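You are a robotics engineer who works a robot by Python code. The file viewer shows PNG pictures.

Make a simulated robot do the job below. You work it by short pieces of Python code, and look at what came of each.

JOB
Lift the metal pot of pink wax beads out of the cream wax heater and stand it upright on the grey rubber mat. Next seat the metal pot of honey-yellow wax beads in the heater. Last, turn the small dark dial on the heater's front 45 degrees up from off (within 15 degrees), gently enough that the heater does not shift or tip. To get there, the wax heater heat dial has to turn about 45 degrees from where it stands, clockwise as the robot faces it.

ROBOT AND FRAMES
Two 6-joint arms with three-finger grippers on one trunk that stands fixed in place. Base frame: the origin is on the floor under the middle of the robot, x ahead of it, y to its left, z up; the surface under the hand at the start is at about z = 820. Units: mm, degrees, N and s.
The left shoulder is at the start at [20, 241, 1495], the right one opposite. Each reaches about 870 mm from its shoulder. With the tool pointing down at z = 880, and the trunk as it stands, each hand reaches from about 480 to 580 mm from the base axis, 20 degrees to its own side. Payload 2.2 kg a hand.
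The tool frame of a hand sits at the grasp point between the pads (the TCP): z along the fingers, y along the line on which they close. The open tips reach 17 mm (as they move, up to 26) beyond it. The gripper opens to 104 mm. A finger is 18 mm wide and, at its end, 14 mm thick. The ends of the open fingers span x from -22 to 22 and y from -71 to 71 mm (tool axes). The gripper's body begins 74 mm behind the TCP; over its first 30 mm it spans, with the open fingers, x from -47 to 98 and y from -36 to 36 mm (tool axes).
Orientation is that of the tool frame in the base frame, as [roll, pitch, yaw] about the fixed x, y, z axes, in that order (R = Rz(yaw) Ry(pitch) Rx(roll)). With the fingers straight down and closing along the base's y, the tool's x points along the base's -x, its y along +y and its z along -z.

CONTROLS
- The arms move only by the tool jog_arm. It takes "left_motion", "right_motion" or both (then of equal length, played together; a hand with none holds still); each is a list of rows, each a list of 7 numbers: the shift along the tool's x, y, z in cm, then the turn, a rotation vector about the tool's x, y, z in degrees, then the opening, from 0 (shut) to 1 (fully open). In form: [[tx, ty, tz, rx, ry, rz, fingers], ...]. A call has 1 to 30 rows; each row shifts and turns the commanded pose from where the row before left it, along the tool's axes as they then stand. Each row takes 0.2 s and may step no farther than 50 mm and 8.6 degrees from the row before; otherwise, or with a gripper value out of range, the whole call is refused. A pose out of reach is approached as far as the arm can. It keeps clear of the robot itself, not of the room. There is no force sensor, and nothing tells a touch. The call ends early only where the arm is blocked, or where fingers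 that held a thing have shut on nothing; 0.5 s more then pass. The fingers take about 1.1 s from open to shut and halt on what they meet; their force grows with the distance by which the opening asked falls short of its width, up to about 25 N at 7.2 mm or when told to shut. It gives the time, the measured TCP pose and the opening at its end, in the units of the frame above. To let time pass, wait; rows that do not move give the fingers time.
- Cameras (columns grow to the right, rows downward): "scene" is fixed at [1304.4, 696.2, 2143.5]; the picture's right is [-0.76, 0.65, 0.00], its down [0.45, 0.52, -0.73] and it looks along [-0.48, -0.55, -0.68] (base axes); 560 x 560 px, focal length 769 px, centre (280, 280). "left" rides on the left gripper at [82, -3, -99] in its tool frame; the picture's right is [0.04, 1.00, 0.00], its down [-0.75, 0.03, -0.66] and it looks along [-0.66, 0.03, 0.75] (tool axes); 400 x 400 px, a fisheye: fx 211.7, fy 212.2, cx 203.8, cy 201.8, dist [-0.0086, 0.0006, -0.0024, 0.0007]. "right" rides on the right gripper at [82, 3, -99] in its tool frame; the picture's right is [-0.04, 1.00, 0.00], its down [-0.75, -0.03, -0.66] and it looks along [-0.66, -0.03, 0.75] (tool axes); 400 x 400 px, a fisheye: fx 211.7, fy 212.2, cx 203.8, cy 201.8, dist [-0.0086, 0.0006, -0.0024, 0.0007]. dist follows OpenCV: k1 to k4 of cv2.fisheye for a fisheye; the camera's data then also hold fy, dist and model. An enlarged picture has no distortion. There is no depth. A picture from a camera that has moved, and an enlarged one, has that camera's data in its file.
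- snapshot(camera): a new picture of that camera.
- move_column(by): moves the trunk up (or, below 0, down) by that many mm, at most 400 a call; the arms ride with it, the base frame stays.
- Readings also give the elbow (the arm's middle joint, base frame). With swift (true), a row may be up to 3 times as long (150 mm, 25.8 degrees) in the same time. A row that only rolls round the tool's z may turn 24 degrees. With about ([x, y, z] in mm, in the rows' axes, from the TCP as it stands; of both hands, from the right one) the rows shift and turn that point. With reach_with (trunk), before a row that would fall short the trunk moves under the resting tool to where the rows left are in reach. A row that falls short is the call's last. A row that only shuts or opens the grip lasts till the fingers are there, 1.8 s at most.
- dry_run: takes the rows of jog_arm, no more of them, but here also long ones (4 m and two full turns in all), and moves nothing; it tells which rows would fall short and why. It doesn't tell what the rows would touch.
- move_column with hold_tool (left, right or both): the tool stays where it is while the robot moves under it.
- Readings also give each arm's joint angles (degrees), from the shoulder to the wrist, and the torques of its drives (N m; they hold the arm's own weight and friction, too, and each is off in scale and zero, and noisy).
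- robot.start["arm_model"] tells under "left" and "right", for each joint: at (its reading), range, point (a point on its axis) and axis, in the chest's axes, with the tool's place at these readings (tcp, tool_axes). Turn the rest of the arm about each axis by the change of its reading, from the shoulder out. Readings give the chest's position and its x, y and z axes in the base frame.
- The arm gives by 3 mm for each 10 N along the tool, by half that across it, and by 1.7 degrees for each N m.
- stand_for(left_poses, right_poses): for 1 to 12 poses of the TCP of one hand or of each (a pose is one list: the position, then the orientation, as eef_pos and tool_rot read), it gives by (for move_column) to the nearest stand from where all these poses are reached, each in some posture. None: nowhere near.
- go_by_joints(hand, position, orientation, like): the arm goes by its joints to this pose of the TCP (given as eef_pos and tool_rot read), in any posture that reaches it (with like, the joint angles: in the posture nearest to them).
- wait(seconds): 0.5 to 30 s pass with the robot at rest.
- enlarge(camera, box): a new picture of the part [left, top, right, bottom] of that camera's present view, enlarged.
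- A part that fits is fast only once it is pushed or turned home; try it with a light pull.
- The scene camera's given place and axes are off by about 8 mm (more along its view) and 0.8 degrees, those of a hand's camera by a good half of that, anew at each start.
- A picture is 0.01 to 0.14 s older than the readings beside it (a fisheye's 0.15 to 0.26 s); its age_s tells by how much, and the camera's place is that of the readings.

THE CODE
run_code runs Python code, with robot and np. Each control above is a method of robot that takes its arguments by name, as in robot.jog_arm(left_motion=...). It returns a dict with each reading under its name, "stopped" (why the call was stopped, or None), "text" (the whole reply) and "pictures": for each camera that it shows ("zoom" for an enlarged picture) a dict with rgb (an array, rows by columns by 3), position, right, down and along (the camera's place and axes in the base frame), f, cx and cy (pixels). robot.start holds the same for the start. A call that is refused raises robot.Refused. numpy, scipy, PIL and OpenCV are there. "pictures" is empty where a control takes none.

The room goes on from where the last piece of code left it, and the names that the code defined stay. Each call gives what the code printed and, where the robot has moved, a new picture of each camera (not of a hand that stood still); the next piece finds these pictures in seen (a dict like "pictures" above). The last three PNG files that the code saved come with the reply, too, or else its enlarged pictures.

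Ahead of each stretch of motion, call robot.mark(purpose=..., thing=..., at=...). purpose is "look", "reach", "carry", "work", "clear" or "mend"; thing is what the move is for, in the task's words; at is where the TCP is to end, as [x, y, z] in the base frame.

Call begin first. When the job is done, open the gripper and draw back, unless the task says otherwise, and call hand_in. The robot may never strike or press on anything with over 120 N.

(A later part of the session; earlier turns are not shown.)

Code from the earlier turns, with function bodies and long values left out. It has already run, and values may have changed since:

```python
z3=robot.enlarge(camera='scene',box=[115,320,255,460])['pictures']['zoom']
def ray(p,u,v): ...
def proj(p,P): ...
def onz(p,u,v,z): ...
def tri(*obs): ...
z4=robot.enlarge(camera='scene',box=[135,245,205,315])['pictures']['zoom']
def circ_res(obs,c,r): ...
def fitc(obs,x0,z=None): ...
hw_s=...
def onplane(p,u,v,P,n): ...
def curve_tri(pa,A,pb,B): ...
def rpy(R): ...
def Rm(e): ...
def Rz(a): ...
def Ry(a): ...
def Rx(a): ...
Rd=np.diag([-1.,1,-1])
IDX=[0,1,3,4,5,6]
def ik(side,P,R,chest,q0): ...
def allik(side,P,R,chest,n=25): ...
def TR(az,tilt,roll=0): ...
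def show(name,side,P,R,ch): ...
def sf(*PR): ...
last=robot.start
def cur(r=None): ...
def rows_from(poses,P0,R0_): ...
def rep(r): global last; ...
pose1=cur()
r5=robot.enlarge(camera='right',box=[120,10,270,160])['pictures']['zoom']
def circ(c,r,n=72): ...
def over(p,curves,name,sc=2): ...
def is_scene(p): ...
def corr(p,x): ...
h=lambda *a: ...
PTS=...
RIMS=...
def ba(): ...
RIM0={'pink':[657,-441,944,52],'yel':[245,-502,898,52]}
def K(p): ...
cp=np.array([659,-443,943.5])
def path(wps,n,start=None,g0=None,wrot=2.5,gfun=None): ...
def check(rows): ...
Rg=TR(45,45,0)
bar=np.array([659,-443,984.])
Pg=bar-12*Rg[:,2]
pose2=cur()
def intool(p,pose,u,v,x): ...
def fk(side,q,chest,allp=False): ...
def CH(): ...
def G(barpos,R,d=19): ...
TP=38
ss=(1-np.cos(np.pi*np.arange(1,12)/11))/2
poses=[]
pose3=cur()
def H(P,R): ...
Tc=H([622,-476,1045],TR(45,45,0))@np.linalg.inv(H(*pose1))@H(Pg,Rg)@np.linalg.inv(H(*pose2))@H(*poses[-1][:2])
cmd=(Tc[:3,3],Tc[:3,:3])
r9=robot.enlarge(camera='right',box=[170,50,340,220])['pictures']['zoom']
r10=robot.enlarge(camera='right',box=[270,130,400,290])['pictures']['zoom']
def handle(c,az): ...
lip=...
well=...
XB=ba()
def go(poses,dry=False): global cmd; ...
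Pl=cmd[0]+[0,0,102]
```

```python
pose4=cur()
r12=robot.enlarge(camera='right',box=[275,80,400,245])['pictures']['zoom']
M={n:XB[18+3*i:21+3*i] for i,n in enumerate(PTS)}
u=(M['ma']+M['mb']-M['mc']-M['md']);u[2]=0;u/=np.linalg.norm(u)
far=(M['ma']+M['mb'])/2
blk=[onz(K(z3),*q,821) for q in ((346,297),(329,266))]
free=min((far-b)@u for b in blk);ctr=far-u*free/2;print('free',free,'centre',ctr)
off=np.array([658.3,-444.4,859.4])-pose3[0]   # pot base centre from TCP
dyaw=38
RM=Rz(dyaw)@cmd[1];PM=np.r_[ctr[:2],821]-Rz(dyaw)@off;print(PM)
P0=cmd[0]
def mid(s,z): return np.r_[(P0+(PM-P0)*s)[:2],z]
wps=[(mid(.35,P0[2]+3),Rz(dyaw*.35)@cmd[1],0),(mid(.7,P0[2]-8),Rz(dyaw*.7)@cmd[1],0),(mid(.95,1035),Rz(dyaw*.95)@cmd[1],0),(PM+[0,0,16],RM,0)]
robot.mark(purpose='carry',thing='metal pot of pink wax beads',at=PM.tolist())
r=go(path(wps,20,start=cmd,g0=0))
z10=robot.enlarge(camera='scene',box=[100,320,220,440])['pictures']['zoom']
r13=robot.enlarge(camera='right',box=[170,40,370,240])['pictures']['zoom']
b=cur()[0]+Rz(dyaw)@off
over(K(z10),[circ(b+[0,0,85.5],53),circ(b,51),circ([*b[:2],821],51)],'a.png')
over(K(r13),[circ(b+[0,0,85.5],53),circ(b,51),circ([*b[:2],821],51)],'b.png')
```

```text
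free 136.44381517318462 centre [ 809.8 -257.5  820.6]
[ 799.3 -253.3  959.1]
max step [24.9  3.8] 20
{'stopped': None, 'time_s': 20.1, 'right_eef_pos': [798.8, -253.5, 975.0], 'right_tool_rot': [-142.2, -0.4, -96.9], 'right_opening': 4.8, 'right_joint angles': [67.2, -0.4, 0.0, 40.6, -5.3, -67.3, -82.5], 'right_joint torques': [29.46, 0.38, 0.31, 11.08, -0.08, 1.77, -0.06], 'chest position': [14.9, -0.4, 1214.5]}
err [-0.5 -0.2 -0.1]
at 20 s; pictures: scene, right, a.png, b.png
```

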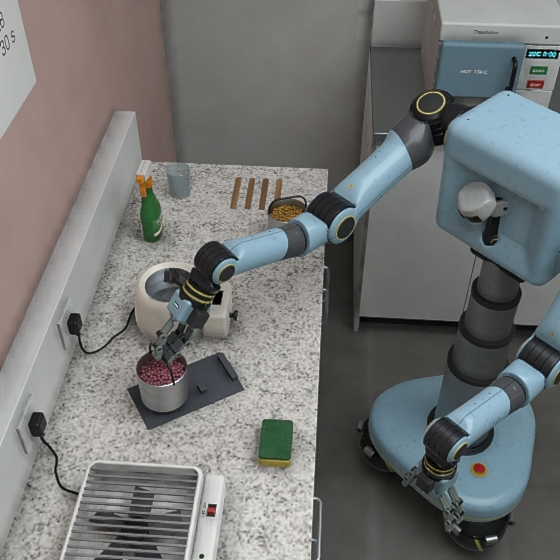

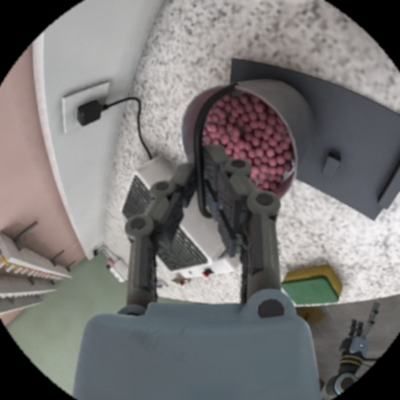

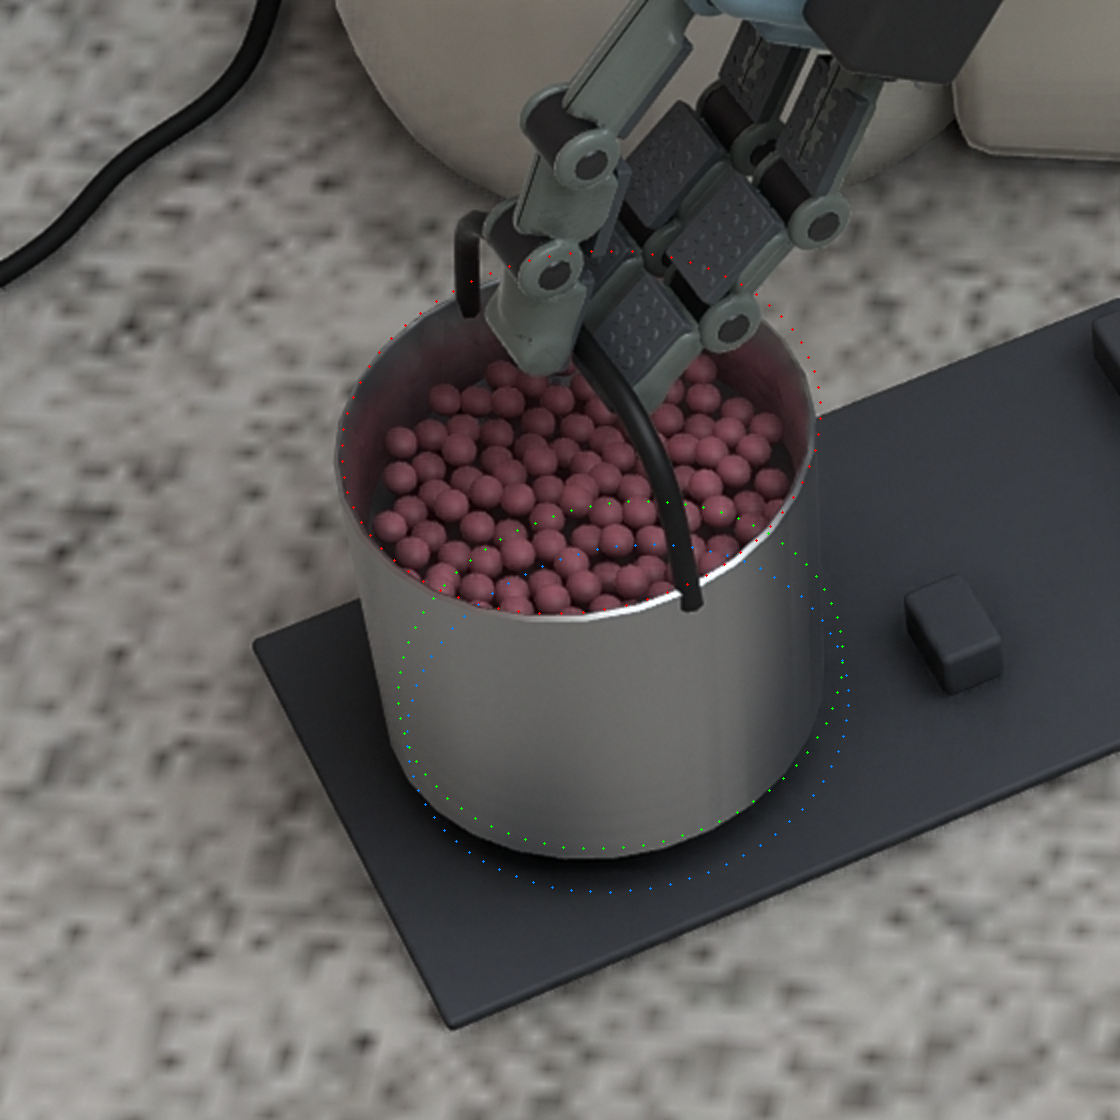

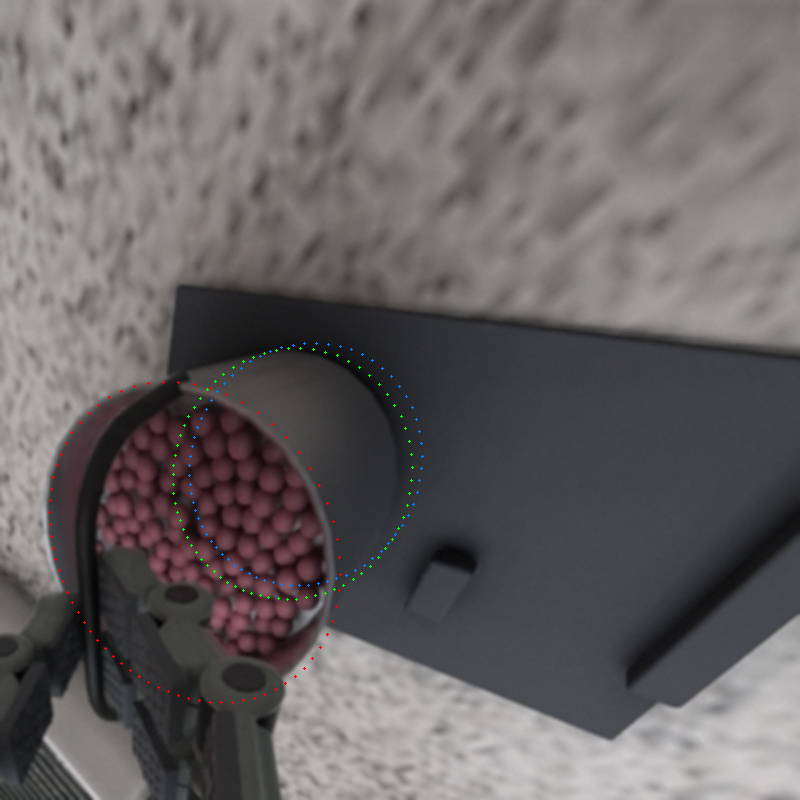

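```python
PTS['ma'].append((r13,*h(178,285)));PTS['md'].append((r13,*h(611,740)))
PM2=PM+[-3.5,0,0]
robot.mark(purpose='carry',thing='metal pot of pink wax beads',at=PM2.tolist())
r=go(path([(PM2,RM,0)],5,start=cmd,g0=0))
z10=robot.enlarge(camera='scene',box=[100,320,220,440])['pictures']['zoom']
r14=robot.enlarge(camera='right',box=[170,40,370,240])['pictures']['zoom']
b=cur()[0]+Rz(dyaw)@off
over(K(z10),[circ(b+[0,0,85.5],53),circ(b,51)],'a.png',sc=1.5)
over(K(r14),[circ(b+[0,0,85.5],53),circ(b,51)],'b.png')
```

```text
max step [5.1 0. ] 5
{'stopped': None, 'time_s': 21.3, 'right_eef_pos': [797.4, -253.2, 964.5], 'right_tool_rot': [-141.8, -0.4, -96.9], 'right_opening': 4.8, 'right_joint angles': [65.3, -0.5, 0.0, 41.9, -5.5, -66.3, -82.4], 'right_joint torques': [23.61, 0.42, 0.42, 7.18, 0.1, 0.21, -0.04], 'chest position': [14.5, -0.1, 1214.7]}
err [1.6 0.1 5.4]
at 21 s; pictures: scene, right, a.png, b.png
```

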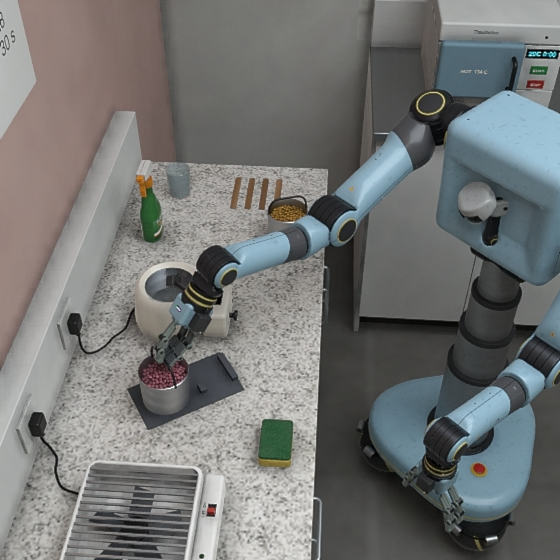

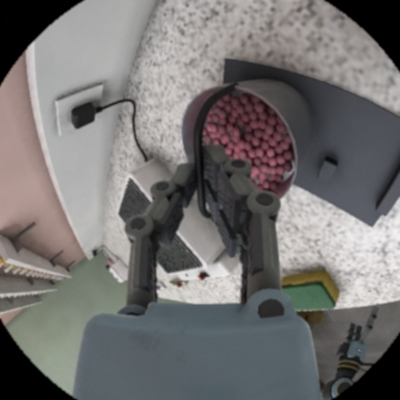

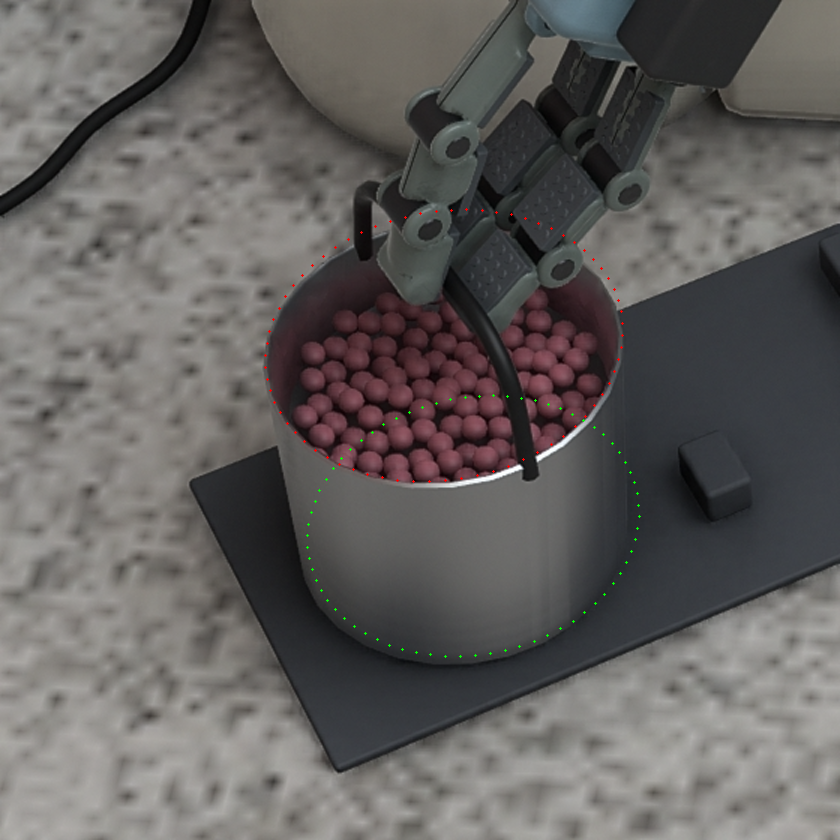

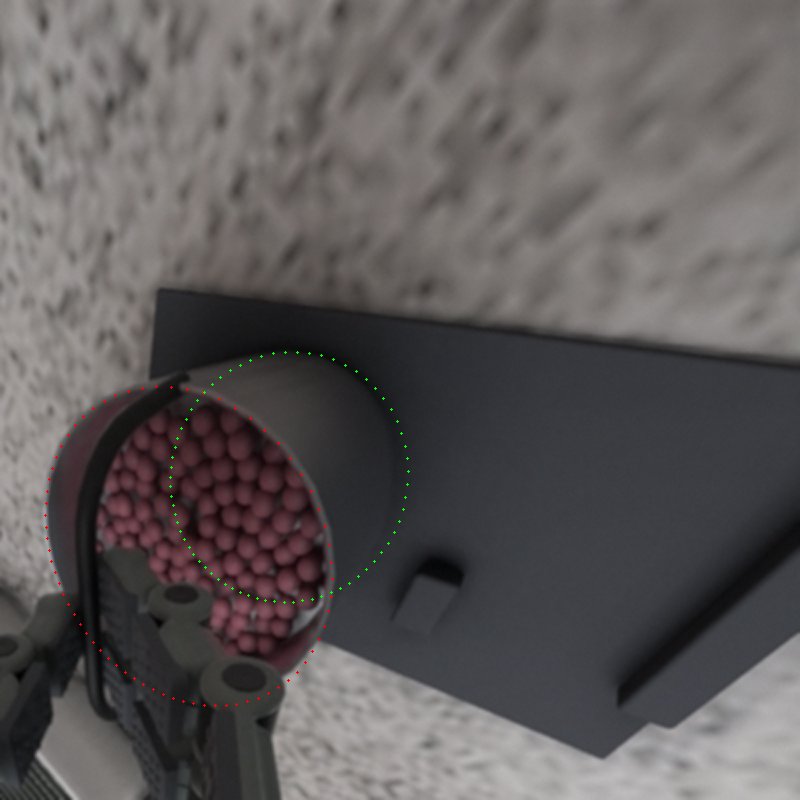

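```python
Pr=cmd[0]+[2,0,3.5]
Pe=np.array([745,-250,1035.])
poses=[(Pr,RM,0.06),(Pr,RM,0.33)]+path([(Pr-35*RM[:,2],RM,.33),(Pe,RM,.33)],6,start=(Pr,RM),g0=.33)
robot.mark(purpose='clear',thing='metal pot of pink wax beads',at=Pe.tolist())
r=go(poses)
z11=robot.enlarge(camera='scene',box=[100,320,220,440])['pictures']['zoom']
r15=robot.enlarge(camera='right',box=[140,40,370,240])['pictures']['zoom']
for cz in (1400,1420):
    c=np.array([1,0,cz]);print(cz,ik('right',Pe,RM,c,last['right_joint angles']))
    for t in (18,22):
        RY=TR(-116.4,t,-90);RH=TR(-40,t,-90)
        print(t,[ik('right',G([249,-499,944],RY,d),RY,c,[0,40,0,110,30,-80,40]) for d in (18,70)],ik('right',G([249,-499,990],RY),RY,c,[0,40,0,110,30,-80,40]),ik('right',G(bar,RH),RH,c,[50,10,0,60,0,-80,-70]))
```

```text
max step [22.4  0. ] 8
{'stopped': None, 'time_s': 23.5, 'right_eef_pos': [745.0, -249.8, 1033.6], 'right_tool_rot': [-142.0, -0.1, -96.9], 'right_opening': 33.9, 'right_joint angles': [59.5, -0.8, 0.0, 67.8, -5.1, -86.6, -84.0], 'right_joint torques': [24.26, 0.58, 0.13, 7.78, 0.04, 1.07, -0.01], 'chest position': [14.5, -0.2, 1214.5]}
err [ 0.   0.2 -1.4]
1400 (array([ 48.5,  -0.7,   0. ,  48.2,  -6.1, -59.2, -81.3]), np.float64(5.712692894303979e-13))
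18 [(array([-21.3,  56.9,   0. , 115.9,  39.7, -97.4,  47.9]), np.float64(5.092167858483923e-13)), (array([ -19.5,   64. ,    0. ,  122.2,   47.7, -101.1,   54.4]), np.float64(3.26540580689313e-13))] (array([-25.1,  72.2,   0. , 121.5,  52.4, -92.6,  57.9]), np.float64(1.8580582493985068e-11)) (array([ 49.8,  15.3,   0. ,  43.6,   1. , -78.6, -60.5]), np.float64(8.995639408202964e-12))
22 [(array([ -18.1,   50.7,    0. ,  115.6,   31.8, -104.5,   44.1]), np.float64(2.604892696897332e-13)), (array([ -14.6,   53.9,    0. ,  121.8,   37.2, -111.9,   48.3]), np.float64(2.604892696897332e-13))] (array([ -19.4,   61.9,    0. ,  121.3,   43.2, -104.7,   52.3]), np.float64(1.580801579312039e-11)) (array([ 45.9,  14.9,   0. ,  49.9,  -0.8, -77.7, -59. ]), np.float64(0.00024876189473793116))
1420 (array([ 48.6,  -0.7,   0. ,  44.5,  -6.3, -55.6, -80.8]), np.float64(2.8421709430404007e-13))
18 [(array([-20.4,  52.2,   0. , 113.3,  35.3, -97.4,  44.4]), np.float64(2.8563464471519893e-13)), (array([ -18.8,   58.4,    0. ,  120. ,   42.4, -102.3,   50.5]), np.float64(2.604892696897332e-13))] (array([-22.9,  64.5,   0. , 119.3,  46.4, -96. ,  53.1]), np.float64(1.8198773652309366e-13)) (array([ 50.1,  14.9,   0. ,  39.4,   0.7, -74.7, -60.3]), np.float64(3.979039320256561e-13))
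22 [(array([ -17.7,   46.8,    0. ,  112.9,   27.7, -103.4,   41.2]), np.float64(3.515571301265078e-13)), (array([ -14.8,   49.9,    0. ,  119.5,   32.6, -111.1,   45.1]), np.float64(1.7325590595337611e-12))] (array([ -18.7,   56.6,    0. ,  119. ,   37.9, -105.2,   48.6]), np.float64(3.768530045055125e-12)) (array([ 45.9,  14.5,   0. ,  46.3,  -1.2, -74.1, -58.7]), np.float64(6.53081161378626e-13))
at 24 s; pictures: scene, right, 094_zoom.png, 095_zoom.png
```

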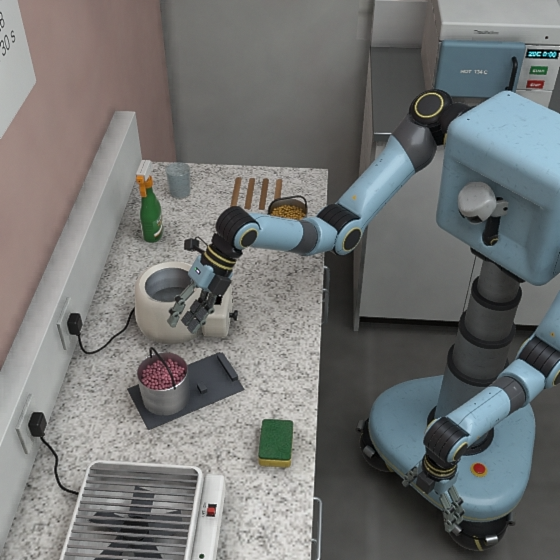

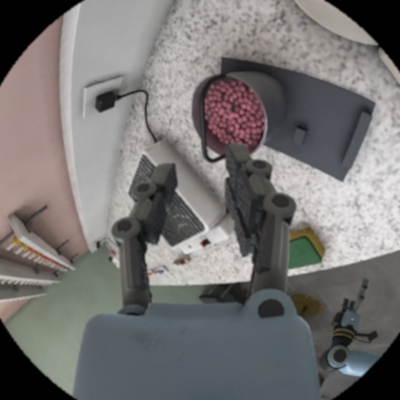

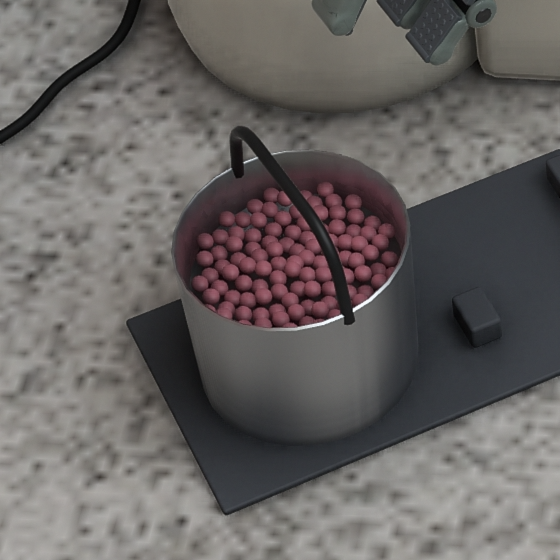

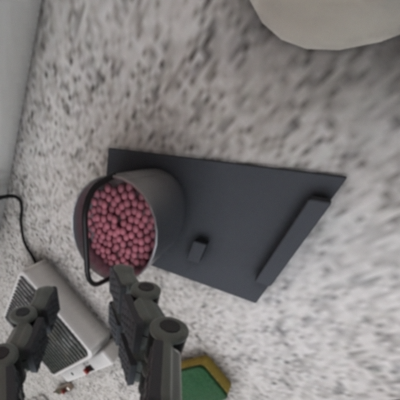

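```python
PTS['ma'].append((r15,109,148));PTS['mc'].append((r15,347,177));PTS['md'].append((r15,255,302))
TY=18;RY=TR(-116.4,TY,-90);ybar=np.array([248.4,-499.8,944.5]);Py=G(ybar,RY,58)
robot.mark(purpose='reach',thing='metal pot of honey-yellow wax beads',at=G(ybar,RY,18).tolist())
r=robot.move_column(by=195,hold_tool='right');rep(r);print(r['chest axes'])
cmd=cur()
if r['stopped'] is None:
    r=go(path([([480,-375,1035],TR(-65,26,-90),.33),([285,-470,1018],TR(-110,18.5,-90),.33),(Py,RY,.33)],22,start=cmd,g0=.33))
    z12=robot.enlarge(camera='scene',box=[235,150,335,250])['pictures']['zoom']
    r16=robot.enlarge(camera='right',box=[130,40,300,210])['pictures']['zoom']
    cy=ybar-[0,0,40.5]
    over(K(z12),[circ(cy,53),handle(cy,-26.4)],'a.png');over(K(r16),[circ(cy,53),handle(cy,-26.4)],'b.png')
```

```text
{'stopped': None, 'time_s': 27.1, 'right_eef_pos': [745.2, -250.2, 1033.1], 'right_tool_rot': [-142.2, -0.1, -96.9], 'right_opening': 33.9, 'right_joint angles': [48.5, -0.7, 0.0, 47.1, -5.8, -57.9, -81.4], 'right_joint torques': [24.0, 0.46, 0.44, 9.51, -0.07, 0.97, 0.0], 'chest position': [0.9, 0.9, 1409.4]}
[[1.0, 0.0, -0.0049], [0.0, 1.0, 0.0], [0.0049, 0.0, 1.0]]
max step [38.9  8. ] 22
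right hand would fall short: row 14, 15, 16 (row 14: joint 5 at its end (1 is at the shoulder); short by 25.0 mm and 5.0 degrees; another posture of the arm reaches the last pose; with reach_with the robot looks for a place from which the rows are in reach)
at 27 s; pictures: scene, left, a.png, b.png
```

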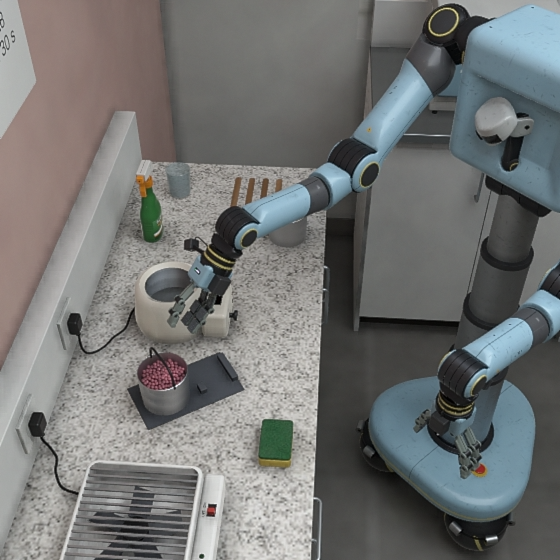

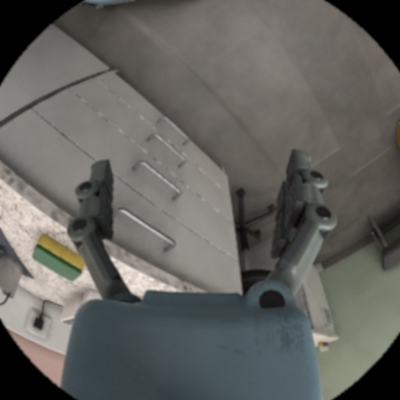

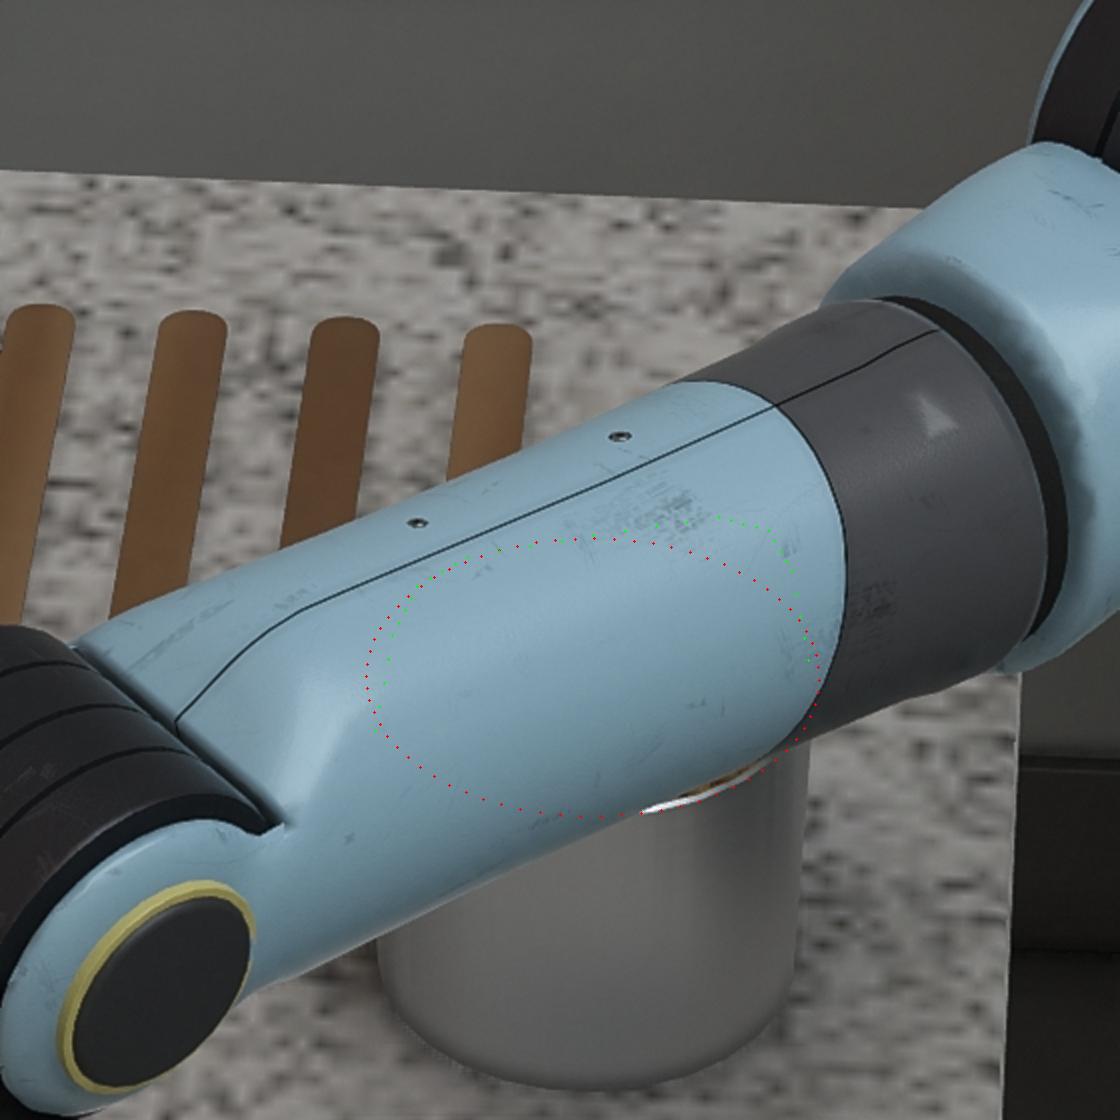

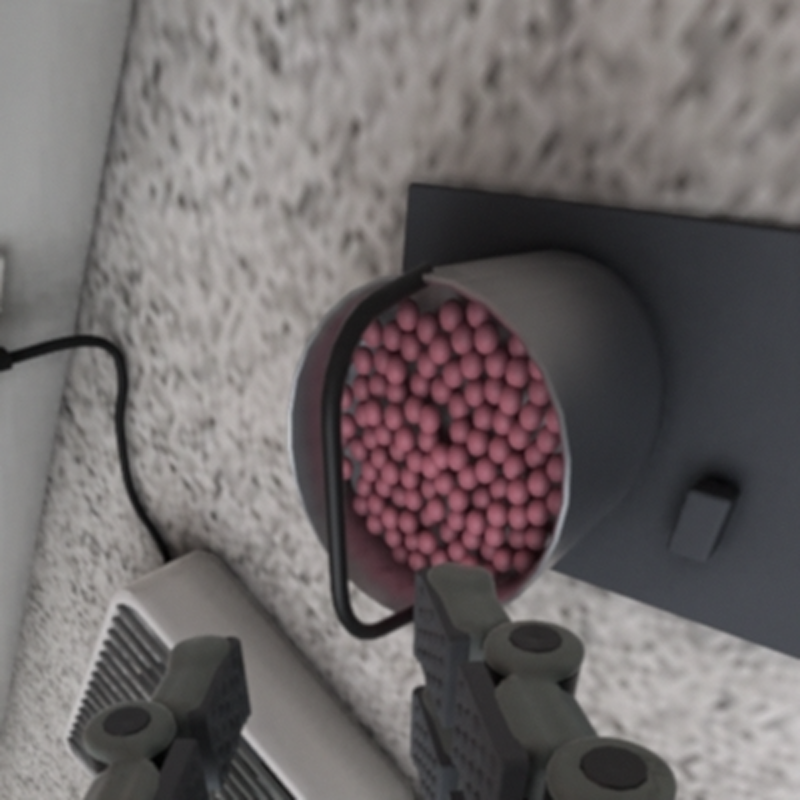

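```python
def sim(poses,q=None,c=None,every=1):
    q=np.array(last['right_joint angles']) if q is None else q;c=CH() if c is None else c
    for i,(P,R,g) in enumerate(poses):
        q,e=ik('right',np.array(P),R,c,q)
        if i%every==0 or e>.5 or i==len(poses)-1: print(i,np.array(P),q[IDX],round(e,1))
    return q
pA=path([([500,-375,1028],TR(-55,24,-90),.33),([310,-465,1012],TR(-100,18,-90),.33),(Py,RY,.33)],22,start=cmd,g0=.33)
q=sim(pA,every=2);go(pA,dry=True)
RH=TR(-45,TY,-90);hb=np.array([658.3,-445.3,985.4])
st=(G(ybar,RY,18),RY)
pB=path([(st[0]+[3,2,35],TR(-113,TY,-90),0),([330,-470,1055],TR(-88,TY,-90),0),([480,-455,1100],TR(-62,TY,-90),0),(G(hb,RH,18)+[0,0,100],RH,0)],26,start=st,g0=0)
q=sim(pB,q,every=2)
```

```text
0 [ 742.6 -251.6 1033.1] [ 48.3  -0.5  47.2  -6.  -57.9 -80.9] 0.0
2 [ 722.5 -262.2 1033. ] [ 44.2  -0.2  55.   -7.3 -63.1 -77.3] 0.0
4 [ 683.9 -282.3 1032.7] [ 38.1   0.8  66.7  -9.4 -71.5 -70.9] 0.0
6 [ 630.3 -309.9 1031.8] [ 31.4   2.6  79.  -11.2 -81.7 -62.3] 0.0
8 [ 566.1 -342.3 1030.1] [ 24.9   6.   90.3 -11.3 -92.8 -52. ] 0.0
10 [ 496.6 -376.7 1027.9] [  18.5   11.9   99.9   -7.9 -103.7  -39.4] 0.0
12 [ 427.4 -411.2 1024.1] [  10.7   20.9  108.4    0.4 -111.1  -20.1] 0.0
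14 [ 364.3 -441.7 1018.5] [   2.2   32.8  114.3   14.3 -113.9    2.5] 0.0
16 [ 312.8 -463.9 1012.4] [  -6.9   45.5  117.7   29.5 -110.5   24.3] 0.0
18 [ 277.  -477.  1005.2] [ -14.6   54.6  119.3   38.7 -105.1   41.4] 0.0
20 [ 258.7 -483.  1000.3] [ -19.2   59.8  119.7   43.3 -100.8   50.3] 0.0
21 [ 256.4 -483.7  999.7] [ -19.8   60.6  119.8   43.9 -100.2   51.5] 0.0
max step [39.1  8.3] 22
every row is in reach
0 [ 250.9 -494.8  963.6] [-21.   55.7 115.   38.5 -97.   46.7] 0.0
2 [ 251.6 -494.2  979.1] [-22.   59.7 117.2  41.7 -96.4  48.3] 0.0
4 [ 255.5 -492.  1002.3] [-23.1  65.7 120.4  46.1 -95.   49.4] 0.0
6 [ 275.8 -484.4 1025.9] [-18.7  64.9 122.4  45.6 -98.5  41.1] 0.0
8 [ 315.6 -472.9 1048.3] [  -7.7   55.1  121.4   38.9 -108.    23.5] 0.0
10 [ 360.4 -465.7 1068.8] [   2.7   46.4  117.9   31.6 -114.2    5.9] 0.0
11 [ 386.1 -463.  1079.1] [   7.5   43.1  115.2   28.7 -115.    -2.2] 2.7
12 [ 413.5 -460.5 1088.3] [  12.2   39.7  111.9   25.4 -115.   -10.5] 5.5
13 [ 441.6 -458.2 1095.4] [  17.2   35.6  107.7   21.1 -115.   -19.2] 5.7
14 [ 469.5 -455.9 1099.4] [  22.4   31.4  102.6   16.2 -115.   -27.7] 2.4
16 [ 522.4 -451.4 1101.1] [  30.8   25.3   91.7    9.3 -111.6  -38.9] 0.0
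18 [ 570.2 -447.5 1101.9] [  38.2   21.3   80.3    5.1 -106.3  -46.5] 0.0
20 [ 609.7 -444.5 1102.4] [  44.7   18.7   69.3    2.4 -100.8  -51.7] 0.0
22 [ 637.9 -442.5 1102.5] [ 50.   17.1  60.    0.8 -96.  -55. ] 0.0
24 [ 652.5 -441.5 1102.5] [ 53.1  16.3  54.3  -0.  -93.1 -56.6] 0.0
25 [ 654.4 -441.4 1102.5] [ 53.5  16.2  53.5  -0.1 -92.7 -56.8] 0.0
at 27 s; pictures: scene
```

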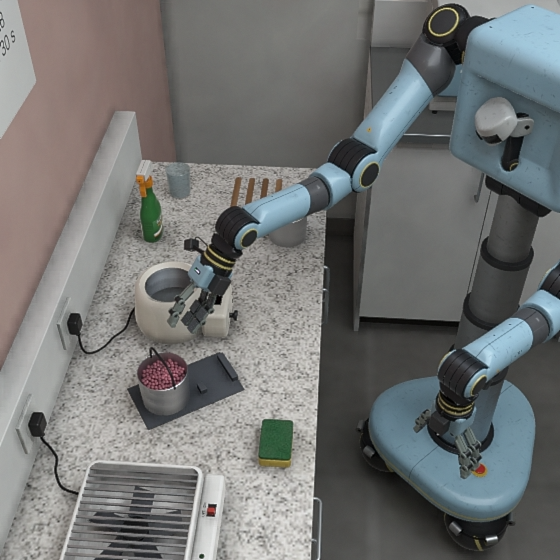

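```python
pA=path([([500,-375,1026],TR(-52,24,-90),.33),([310,-465,1009],TR(-97,18,-90),.33),(Py,RY,.33)],23,start=cmd,g0=.33)
r=go(pA)
if r:
    z12=robot.enlarge(camera='scene',box=[235,150,335,250])['pictures']['zoom']
    r16=robot.enlarge(camera='right',box=[130,40,300,210])['pictures']['zoom']
    over(K(z12),[circ(cy,53),handle(cy,-26.4)],'a.png');over(K(r16),[circ(cy,53),handle(cy,-26.4)],'b.png')
```

```text
max step [37.8  7.9] 23
{'stopped': None, 'time_s': 32.0, 'right_eef_pos': [255.1, -481.6, 1002.2], 'right_tool_rot': [-161.7, 0.2, 153.3], 'right_opening': 33.9, 'right_joint angles': [-20.0, 60.5, 0.0, 120.7, 43.6, -101.0, 52.5], 'right_joint torques': [5.87, 12.96, 0.3, 4.49, -0.29, -0.38, 0.05], 'chest position': [0.7, 0.6, 1409.4]}
err [-1.3  2.1  2.5]
at 32 s; pictures: scene, right, a.png, b.png
```

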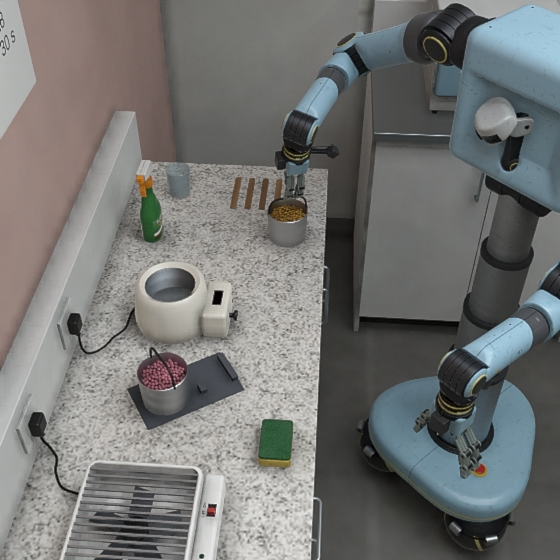

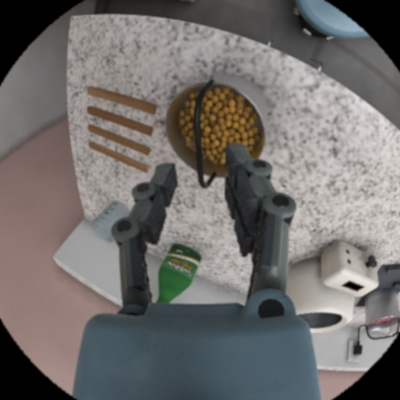

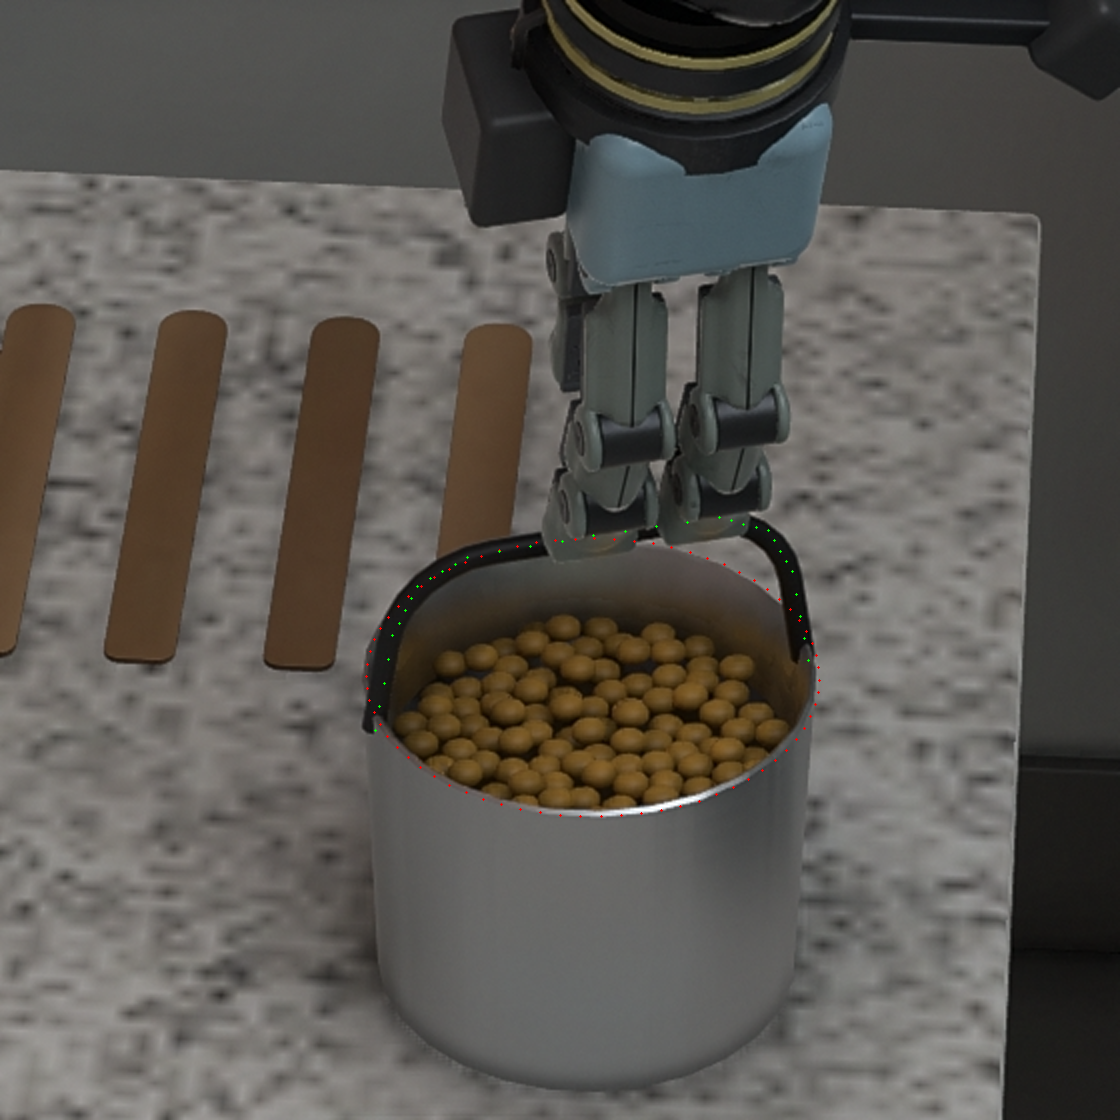

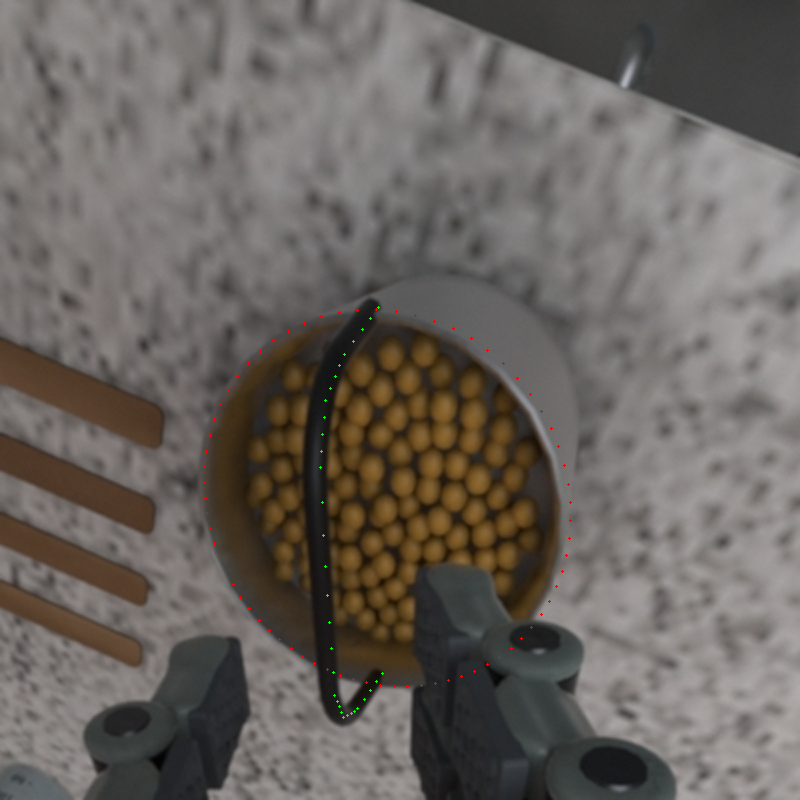

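```python
RIMS['yel'].append((r16,[h(*a) for a in [(199,480),(212,410),(250,355),(305,321),(410,319),(470,345),(520,390),(555,450),(567,520),(555,585),(400,686),(290,655),(240,605),(210,545)]]))
XB=ba()
Tc=H(Pe,RM)@np.linalg.inv(H([745.2,-250.2,1033.1],Rm([-142.2,-0.1,-96.9])))@H(Py,RY);print(Tc[:3,3],rpy(Tc[:3,:3]))
cmd=((Tc[:3,3]+cur()[0])/2,Tc[:3,:3])
k=18+3*len(PTS);cy=XB[k+4:k+7];ybar=cy+[0,0,40.5];Pgy=G(ybar,RY,17.5)
robot.mark(purpose='reach',thing='metal pot of honey-yellow wax beads',at=Pgy.tolist())
poses=path([(Pgy,RY,.2)],6,start=cmd,g0=.33)+[(Pgy,RY,0.)]
r=go(poses)
pose5=cur()
z13=robot.enlarge(camera='scene',box=[235,160,335,260])['pictures']['zoom']
r17=robot.enlarge(camera='right',box=[130,50,300,220])['pictures']['zoom']
over(K(z13),[circ(cy,53),handle(cy,-26.4)],'a.png',1.5);over(K(r17),[circ(cy,53),handle(cy,-26.4)],'b.png')
```

```text
rms 0.5716150866950386 
scene [-3.81  9.04  0.11  0.38 -0.03  0.19] [3.78 3.6  3.34 0.11 0.12 0.08] 
hand [ 3.11  0.25  1.5   0.1  -0.47 -0.15] [0.36 0.54 0.45 0.06 0.07 0.08] 
fing [ 53.78 -43.33  63.22 -14.63   8.9  819.59] [0.32 0.51 0.32 0.52 0.54 0.97]
d0 [ 572.2 -393.4  895.5] [0.5 0.5 0.8]
d1 [ 556.5 -377.8  895.5] [0.5 0.5 0.8]
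d2 [ 591.4 -343.2  895. ] [0.5 0.6 0.8]
d3 [ 607.2 -358.7  895.2] [0.4 0.5 0.7]
ma [ 863.  -333.5  821.8] [0.7 0.7 1. ]
mb [ 888.9 -212.7  821.4] [0.8 0.9 1. ]
mc [ 642.6 -285.4  821.3] [0.6 0.6 1.1]
md [ 670.8 -164.1  821.9] [0.5 0.6 0.9]
red [ 534.1 -377.1  869.7] [0.7 0.9 1.2]
grn [ 533.9 -377.5  847.8] [0.7 0.9 1.2]
pink [ 658.  -444.7  945.7   53. ] [0.4 0.5 0.5 0.2]
yel [ 248.7 -500.2  905.6   52.8] [0.6 0.7 1.1 0.2]
well [ 658.  -445.4  930.3   57.9] [0.5 0.5 0.7 0.4]
[ 255.6 -482.3 1001.6] [-161.9    0.1  153.4]
max step [10.4  0. ] 7
{'stopped': None, 'time_s': 34.7, 'right_eef_pos': [250.6, -495.3, 962.0], 'right_tool_rot': [-161.9, 0.0, 153.5], 'right_opening': 5.5, 'right_joint angles': [-21.1, 55.4, 0.0, 115.0, 38.1, -97.1, 46.9], 'right_joint torques': [5.93, 12.58, 0.44, 4.86, -0.25, -0.33, 0.01], 'chest position': [0.6, 0.6, 1409.4]}
err [-0.5  0.  -0.7]
at 35 s; pictures: scene, right, a.png, b.png
```

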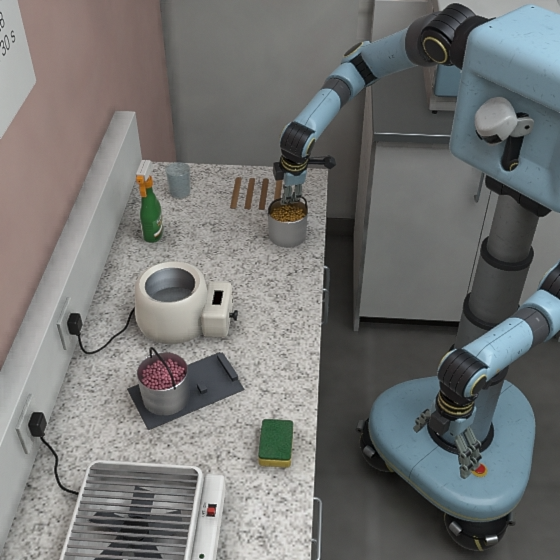

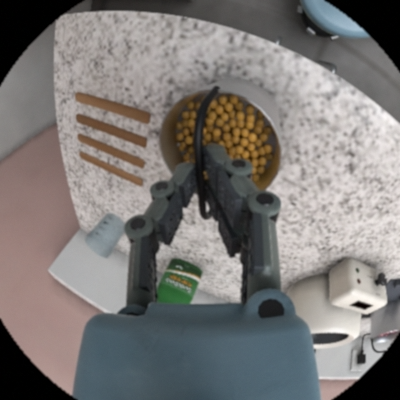

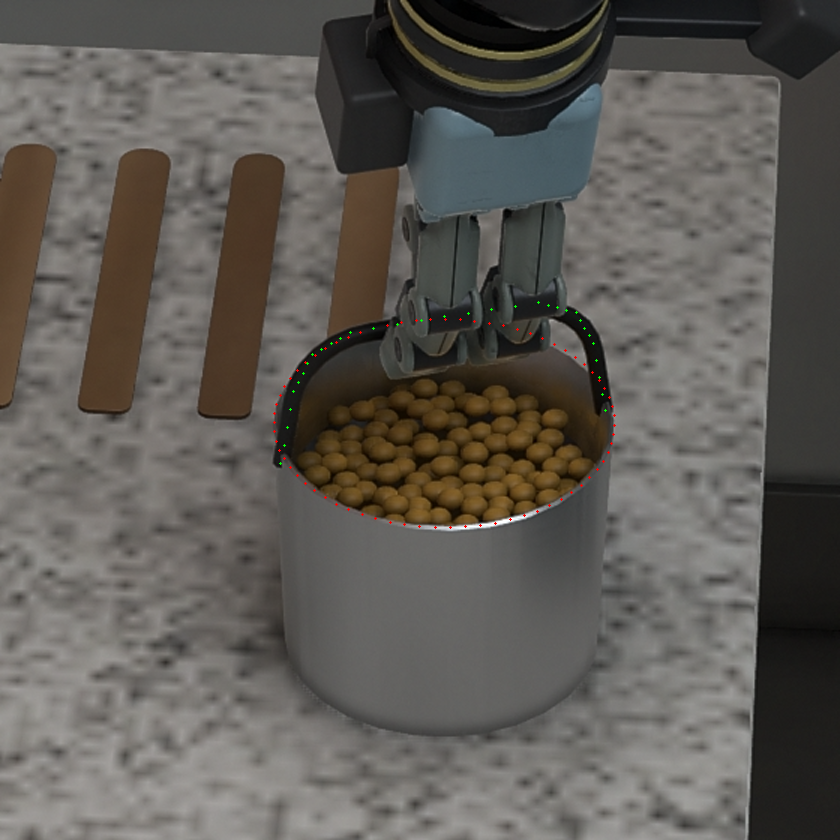

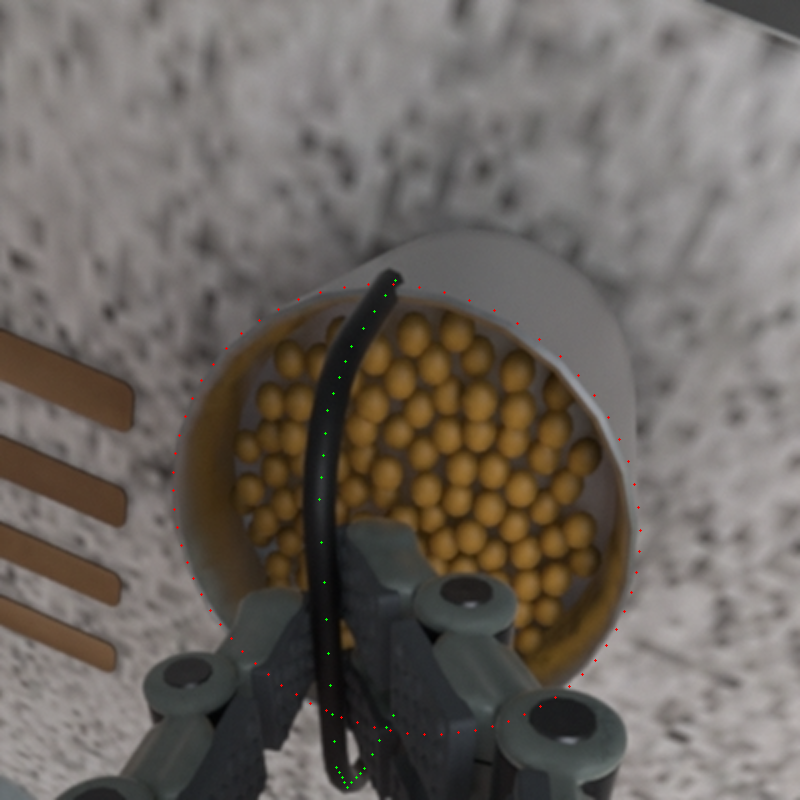

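```python
wellc=XB[k+8:k+11];seat=np.r_[wellc[:2],945.7]
offY=pose5[1].T@(cy-pose5[0])
RH=TR(-30,TY,-90);PH=seat-RH@offY;print(PH)
pB=path([(cmd[0]+[4,2,32],TR(-112,TY,-90),0),([320,-478,1035],TR(-80,TY,-90),0),([485,-460,1092],TR(-42,TY,-90),0),(PH+[0,0,94],RH,0)],28,start=cmd,g0=0)
q=sim(pB,every=2)
robot.mark(purpose='carry',thing='metal pot of honey-yellow wax beads',at=PH.tolist())
r=go(pB)
def potcurves():
    P,R=cur();Q=R@pose5[1].T
    f=lambda C:(C-pose5[0])@Q.T+P
    return [f(circ(cy,52.8)),f(circ(cy-[0,0,85],50.5)),circ(wellc,57.9)]
if r:
    z14=robot.enlarge(camera='scene',box=[115,210,215,310])['pictures']['zoom']
    r18=robot.enlarge(camera='right',box=[130,50,300,220])['pictures']['zoom']
    over(K(z14),potcurves(),'a.png');over(K(r18),potcurves(),'b.png')
```

```text
[ 653.3 -443.2 1002.2]
0 [ 251.1 -495.3  964.4] [-21.   55.9 115.   38.6 -97.   46.7] 0.0
2 [ 252.1 -494.6  978.3] [-21.8  59.3 117.   41.3 -96.5  47.8] 0.0
4 [ 256.3 -492.9  997.7] [-22.7  64.2 119.8  44.7 -95.3  47.6] 0.0
6 [ 271.7 -488.3 1013.4] [-21.1  65.1 121.8  44.1 -95.4  38.8] 0.0
8 [ 302.5 -481.3 1027.5] [-14.7  59.8 121.6  40.  -99.2  22.4] 0.0
10 [ 339.2 -475.1 1044.4] [  -7.    54.2  119.9   36.6 -102.7    5.4] 0.0
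12 [ 383.5 -469.9 1064.9] [   2.6   47.5  116.    32.6 -106.7  -11.8] 0.0
14 [ 433.3 -465.1 1083. ] [  12.5   40.6  109.7   27.9 -108.7  -29.6] 0.0
16 [ 483.8 -460.1 1091.9] [  21.1   34.5  101.4   23.4 -107.6  -46.2] 0.0
18 [ 532.  -455.2 1094. ] [  29.2   28.4   91.3   17.  -105.6  -55.5] 0.0
20 [ 576.  -450.8 1095.3] [  36.6   24.    80.6   12.3 -101.9  -62.2] 0.0
22 [ 612.3 -447.2 1095.9] [ 43.   21.   70.3   9.1 -97.6 -66.9] 0.0
24 [ 638.2 -444.7 1096.1] [ 48.   19.2  61.8   7.1 -93.7 -69.9] 0.0
26 [ 651.6 -443.4 1096.2] [ 50.8  18.3  56.7   6.1 -91.4 -71.4] 0.0
27 [ 653.3 -443.2 1096.2] [ 51.2  18.2  56.    6.  -91.  -71.6] 0.0
max step [26.7  7.2] 28
{'stopped': None, 'time_s': 41.0, 'right_eef_pos': [654.5, -444.6, 1094.2], 'right_tool_rot': [-162.3, 0.0, -120.1], 'right_opening': 5.1, 'right_joint angles': [51.2, 18.2, 0.0, 56.2, 6.1, -91.4, -71.4], 'right_joint torques': [25.14, 5.1, 0.37, 10.27, -0.21, 0.66, 0.01], 'chest position': [1.3, 0.5, 1409.4]}
err [ 1.2 -1.4 -2. ]
at 41 s; pictures: scene, right, a.png, b.png
```

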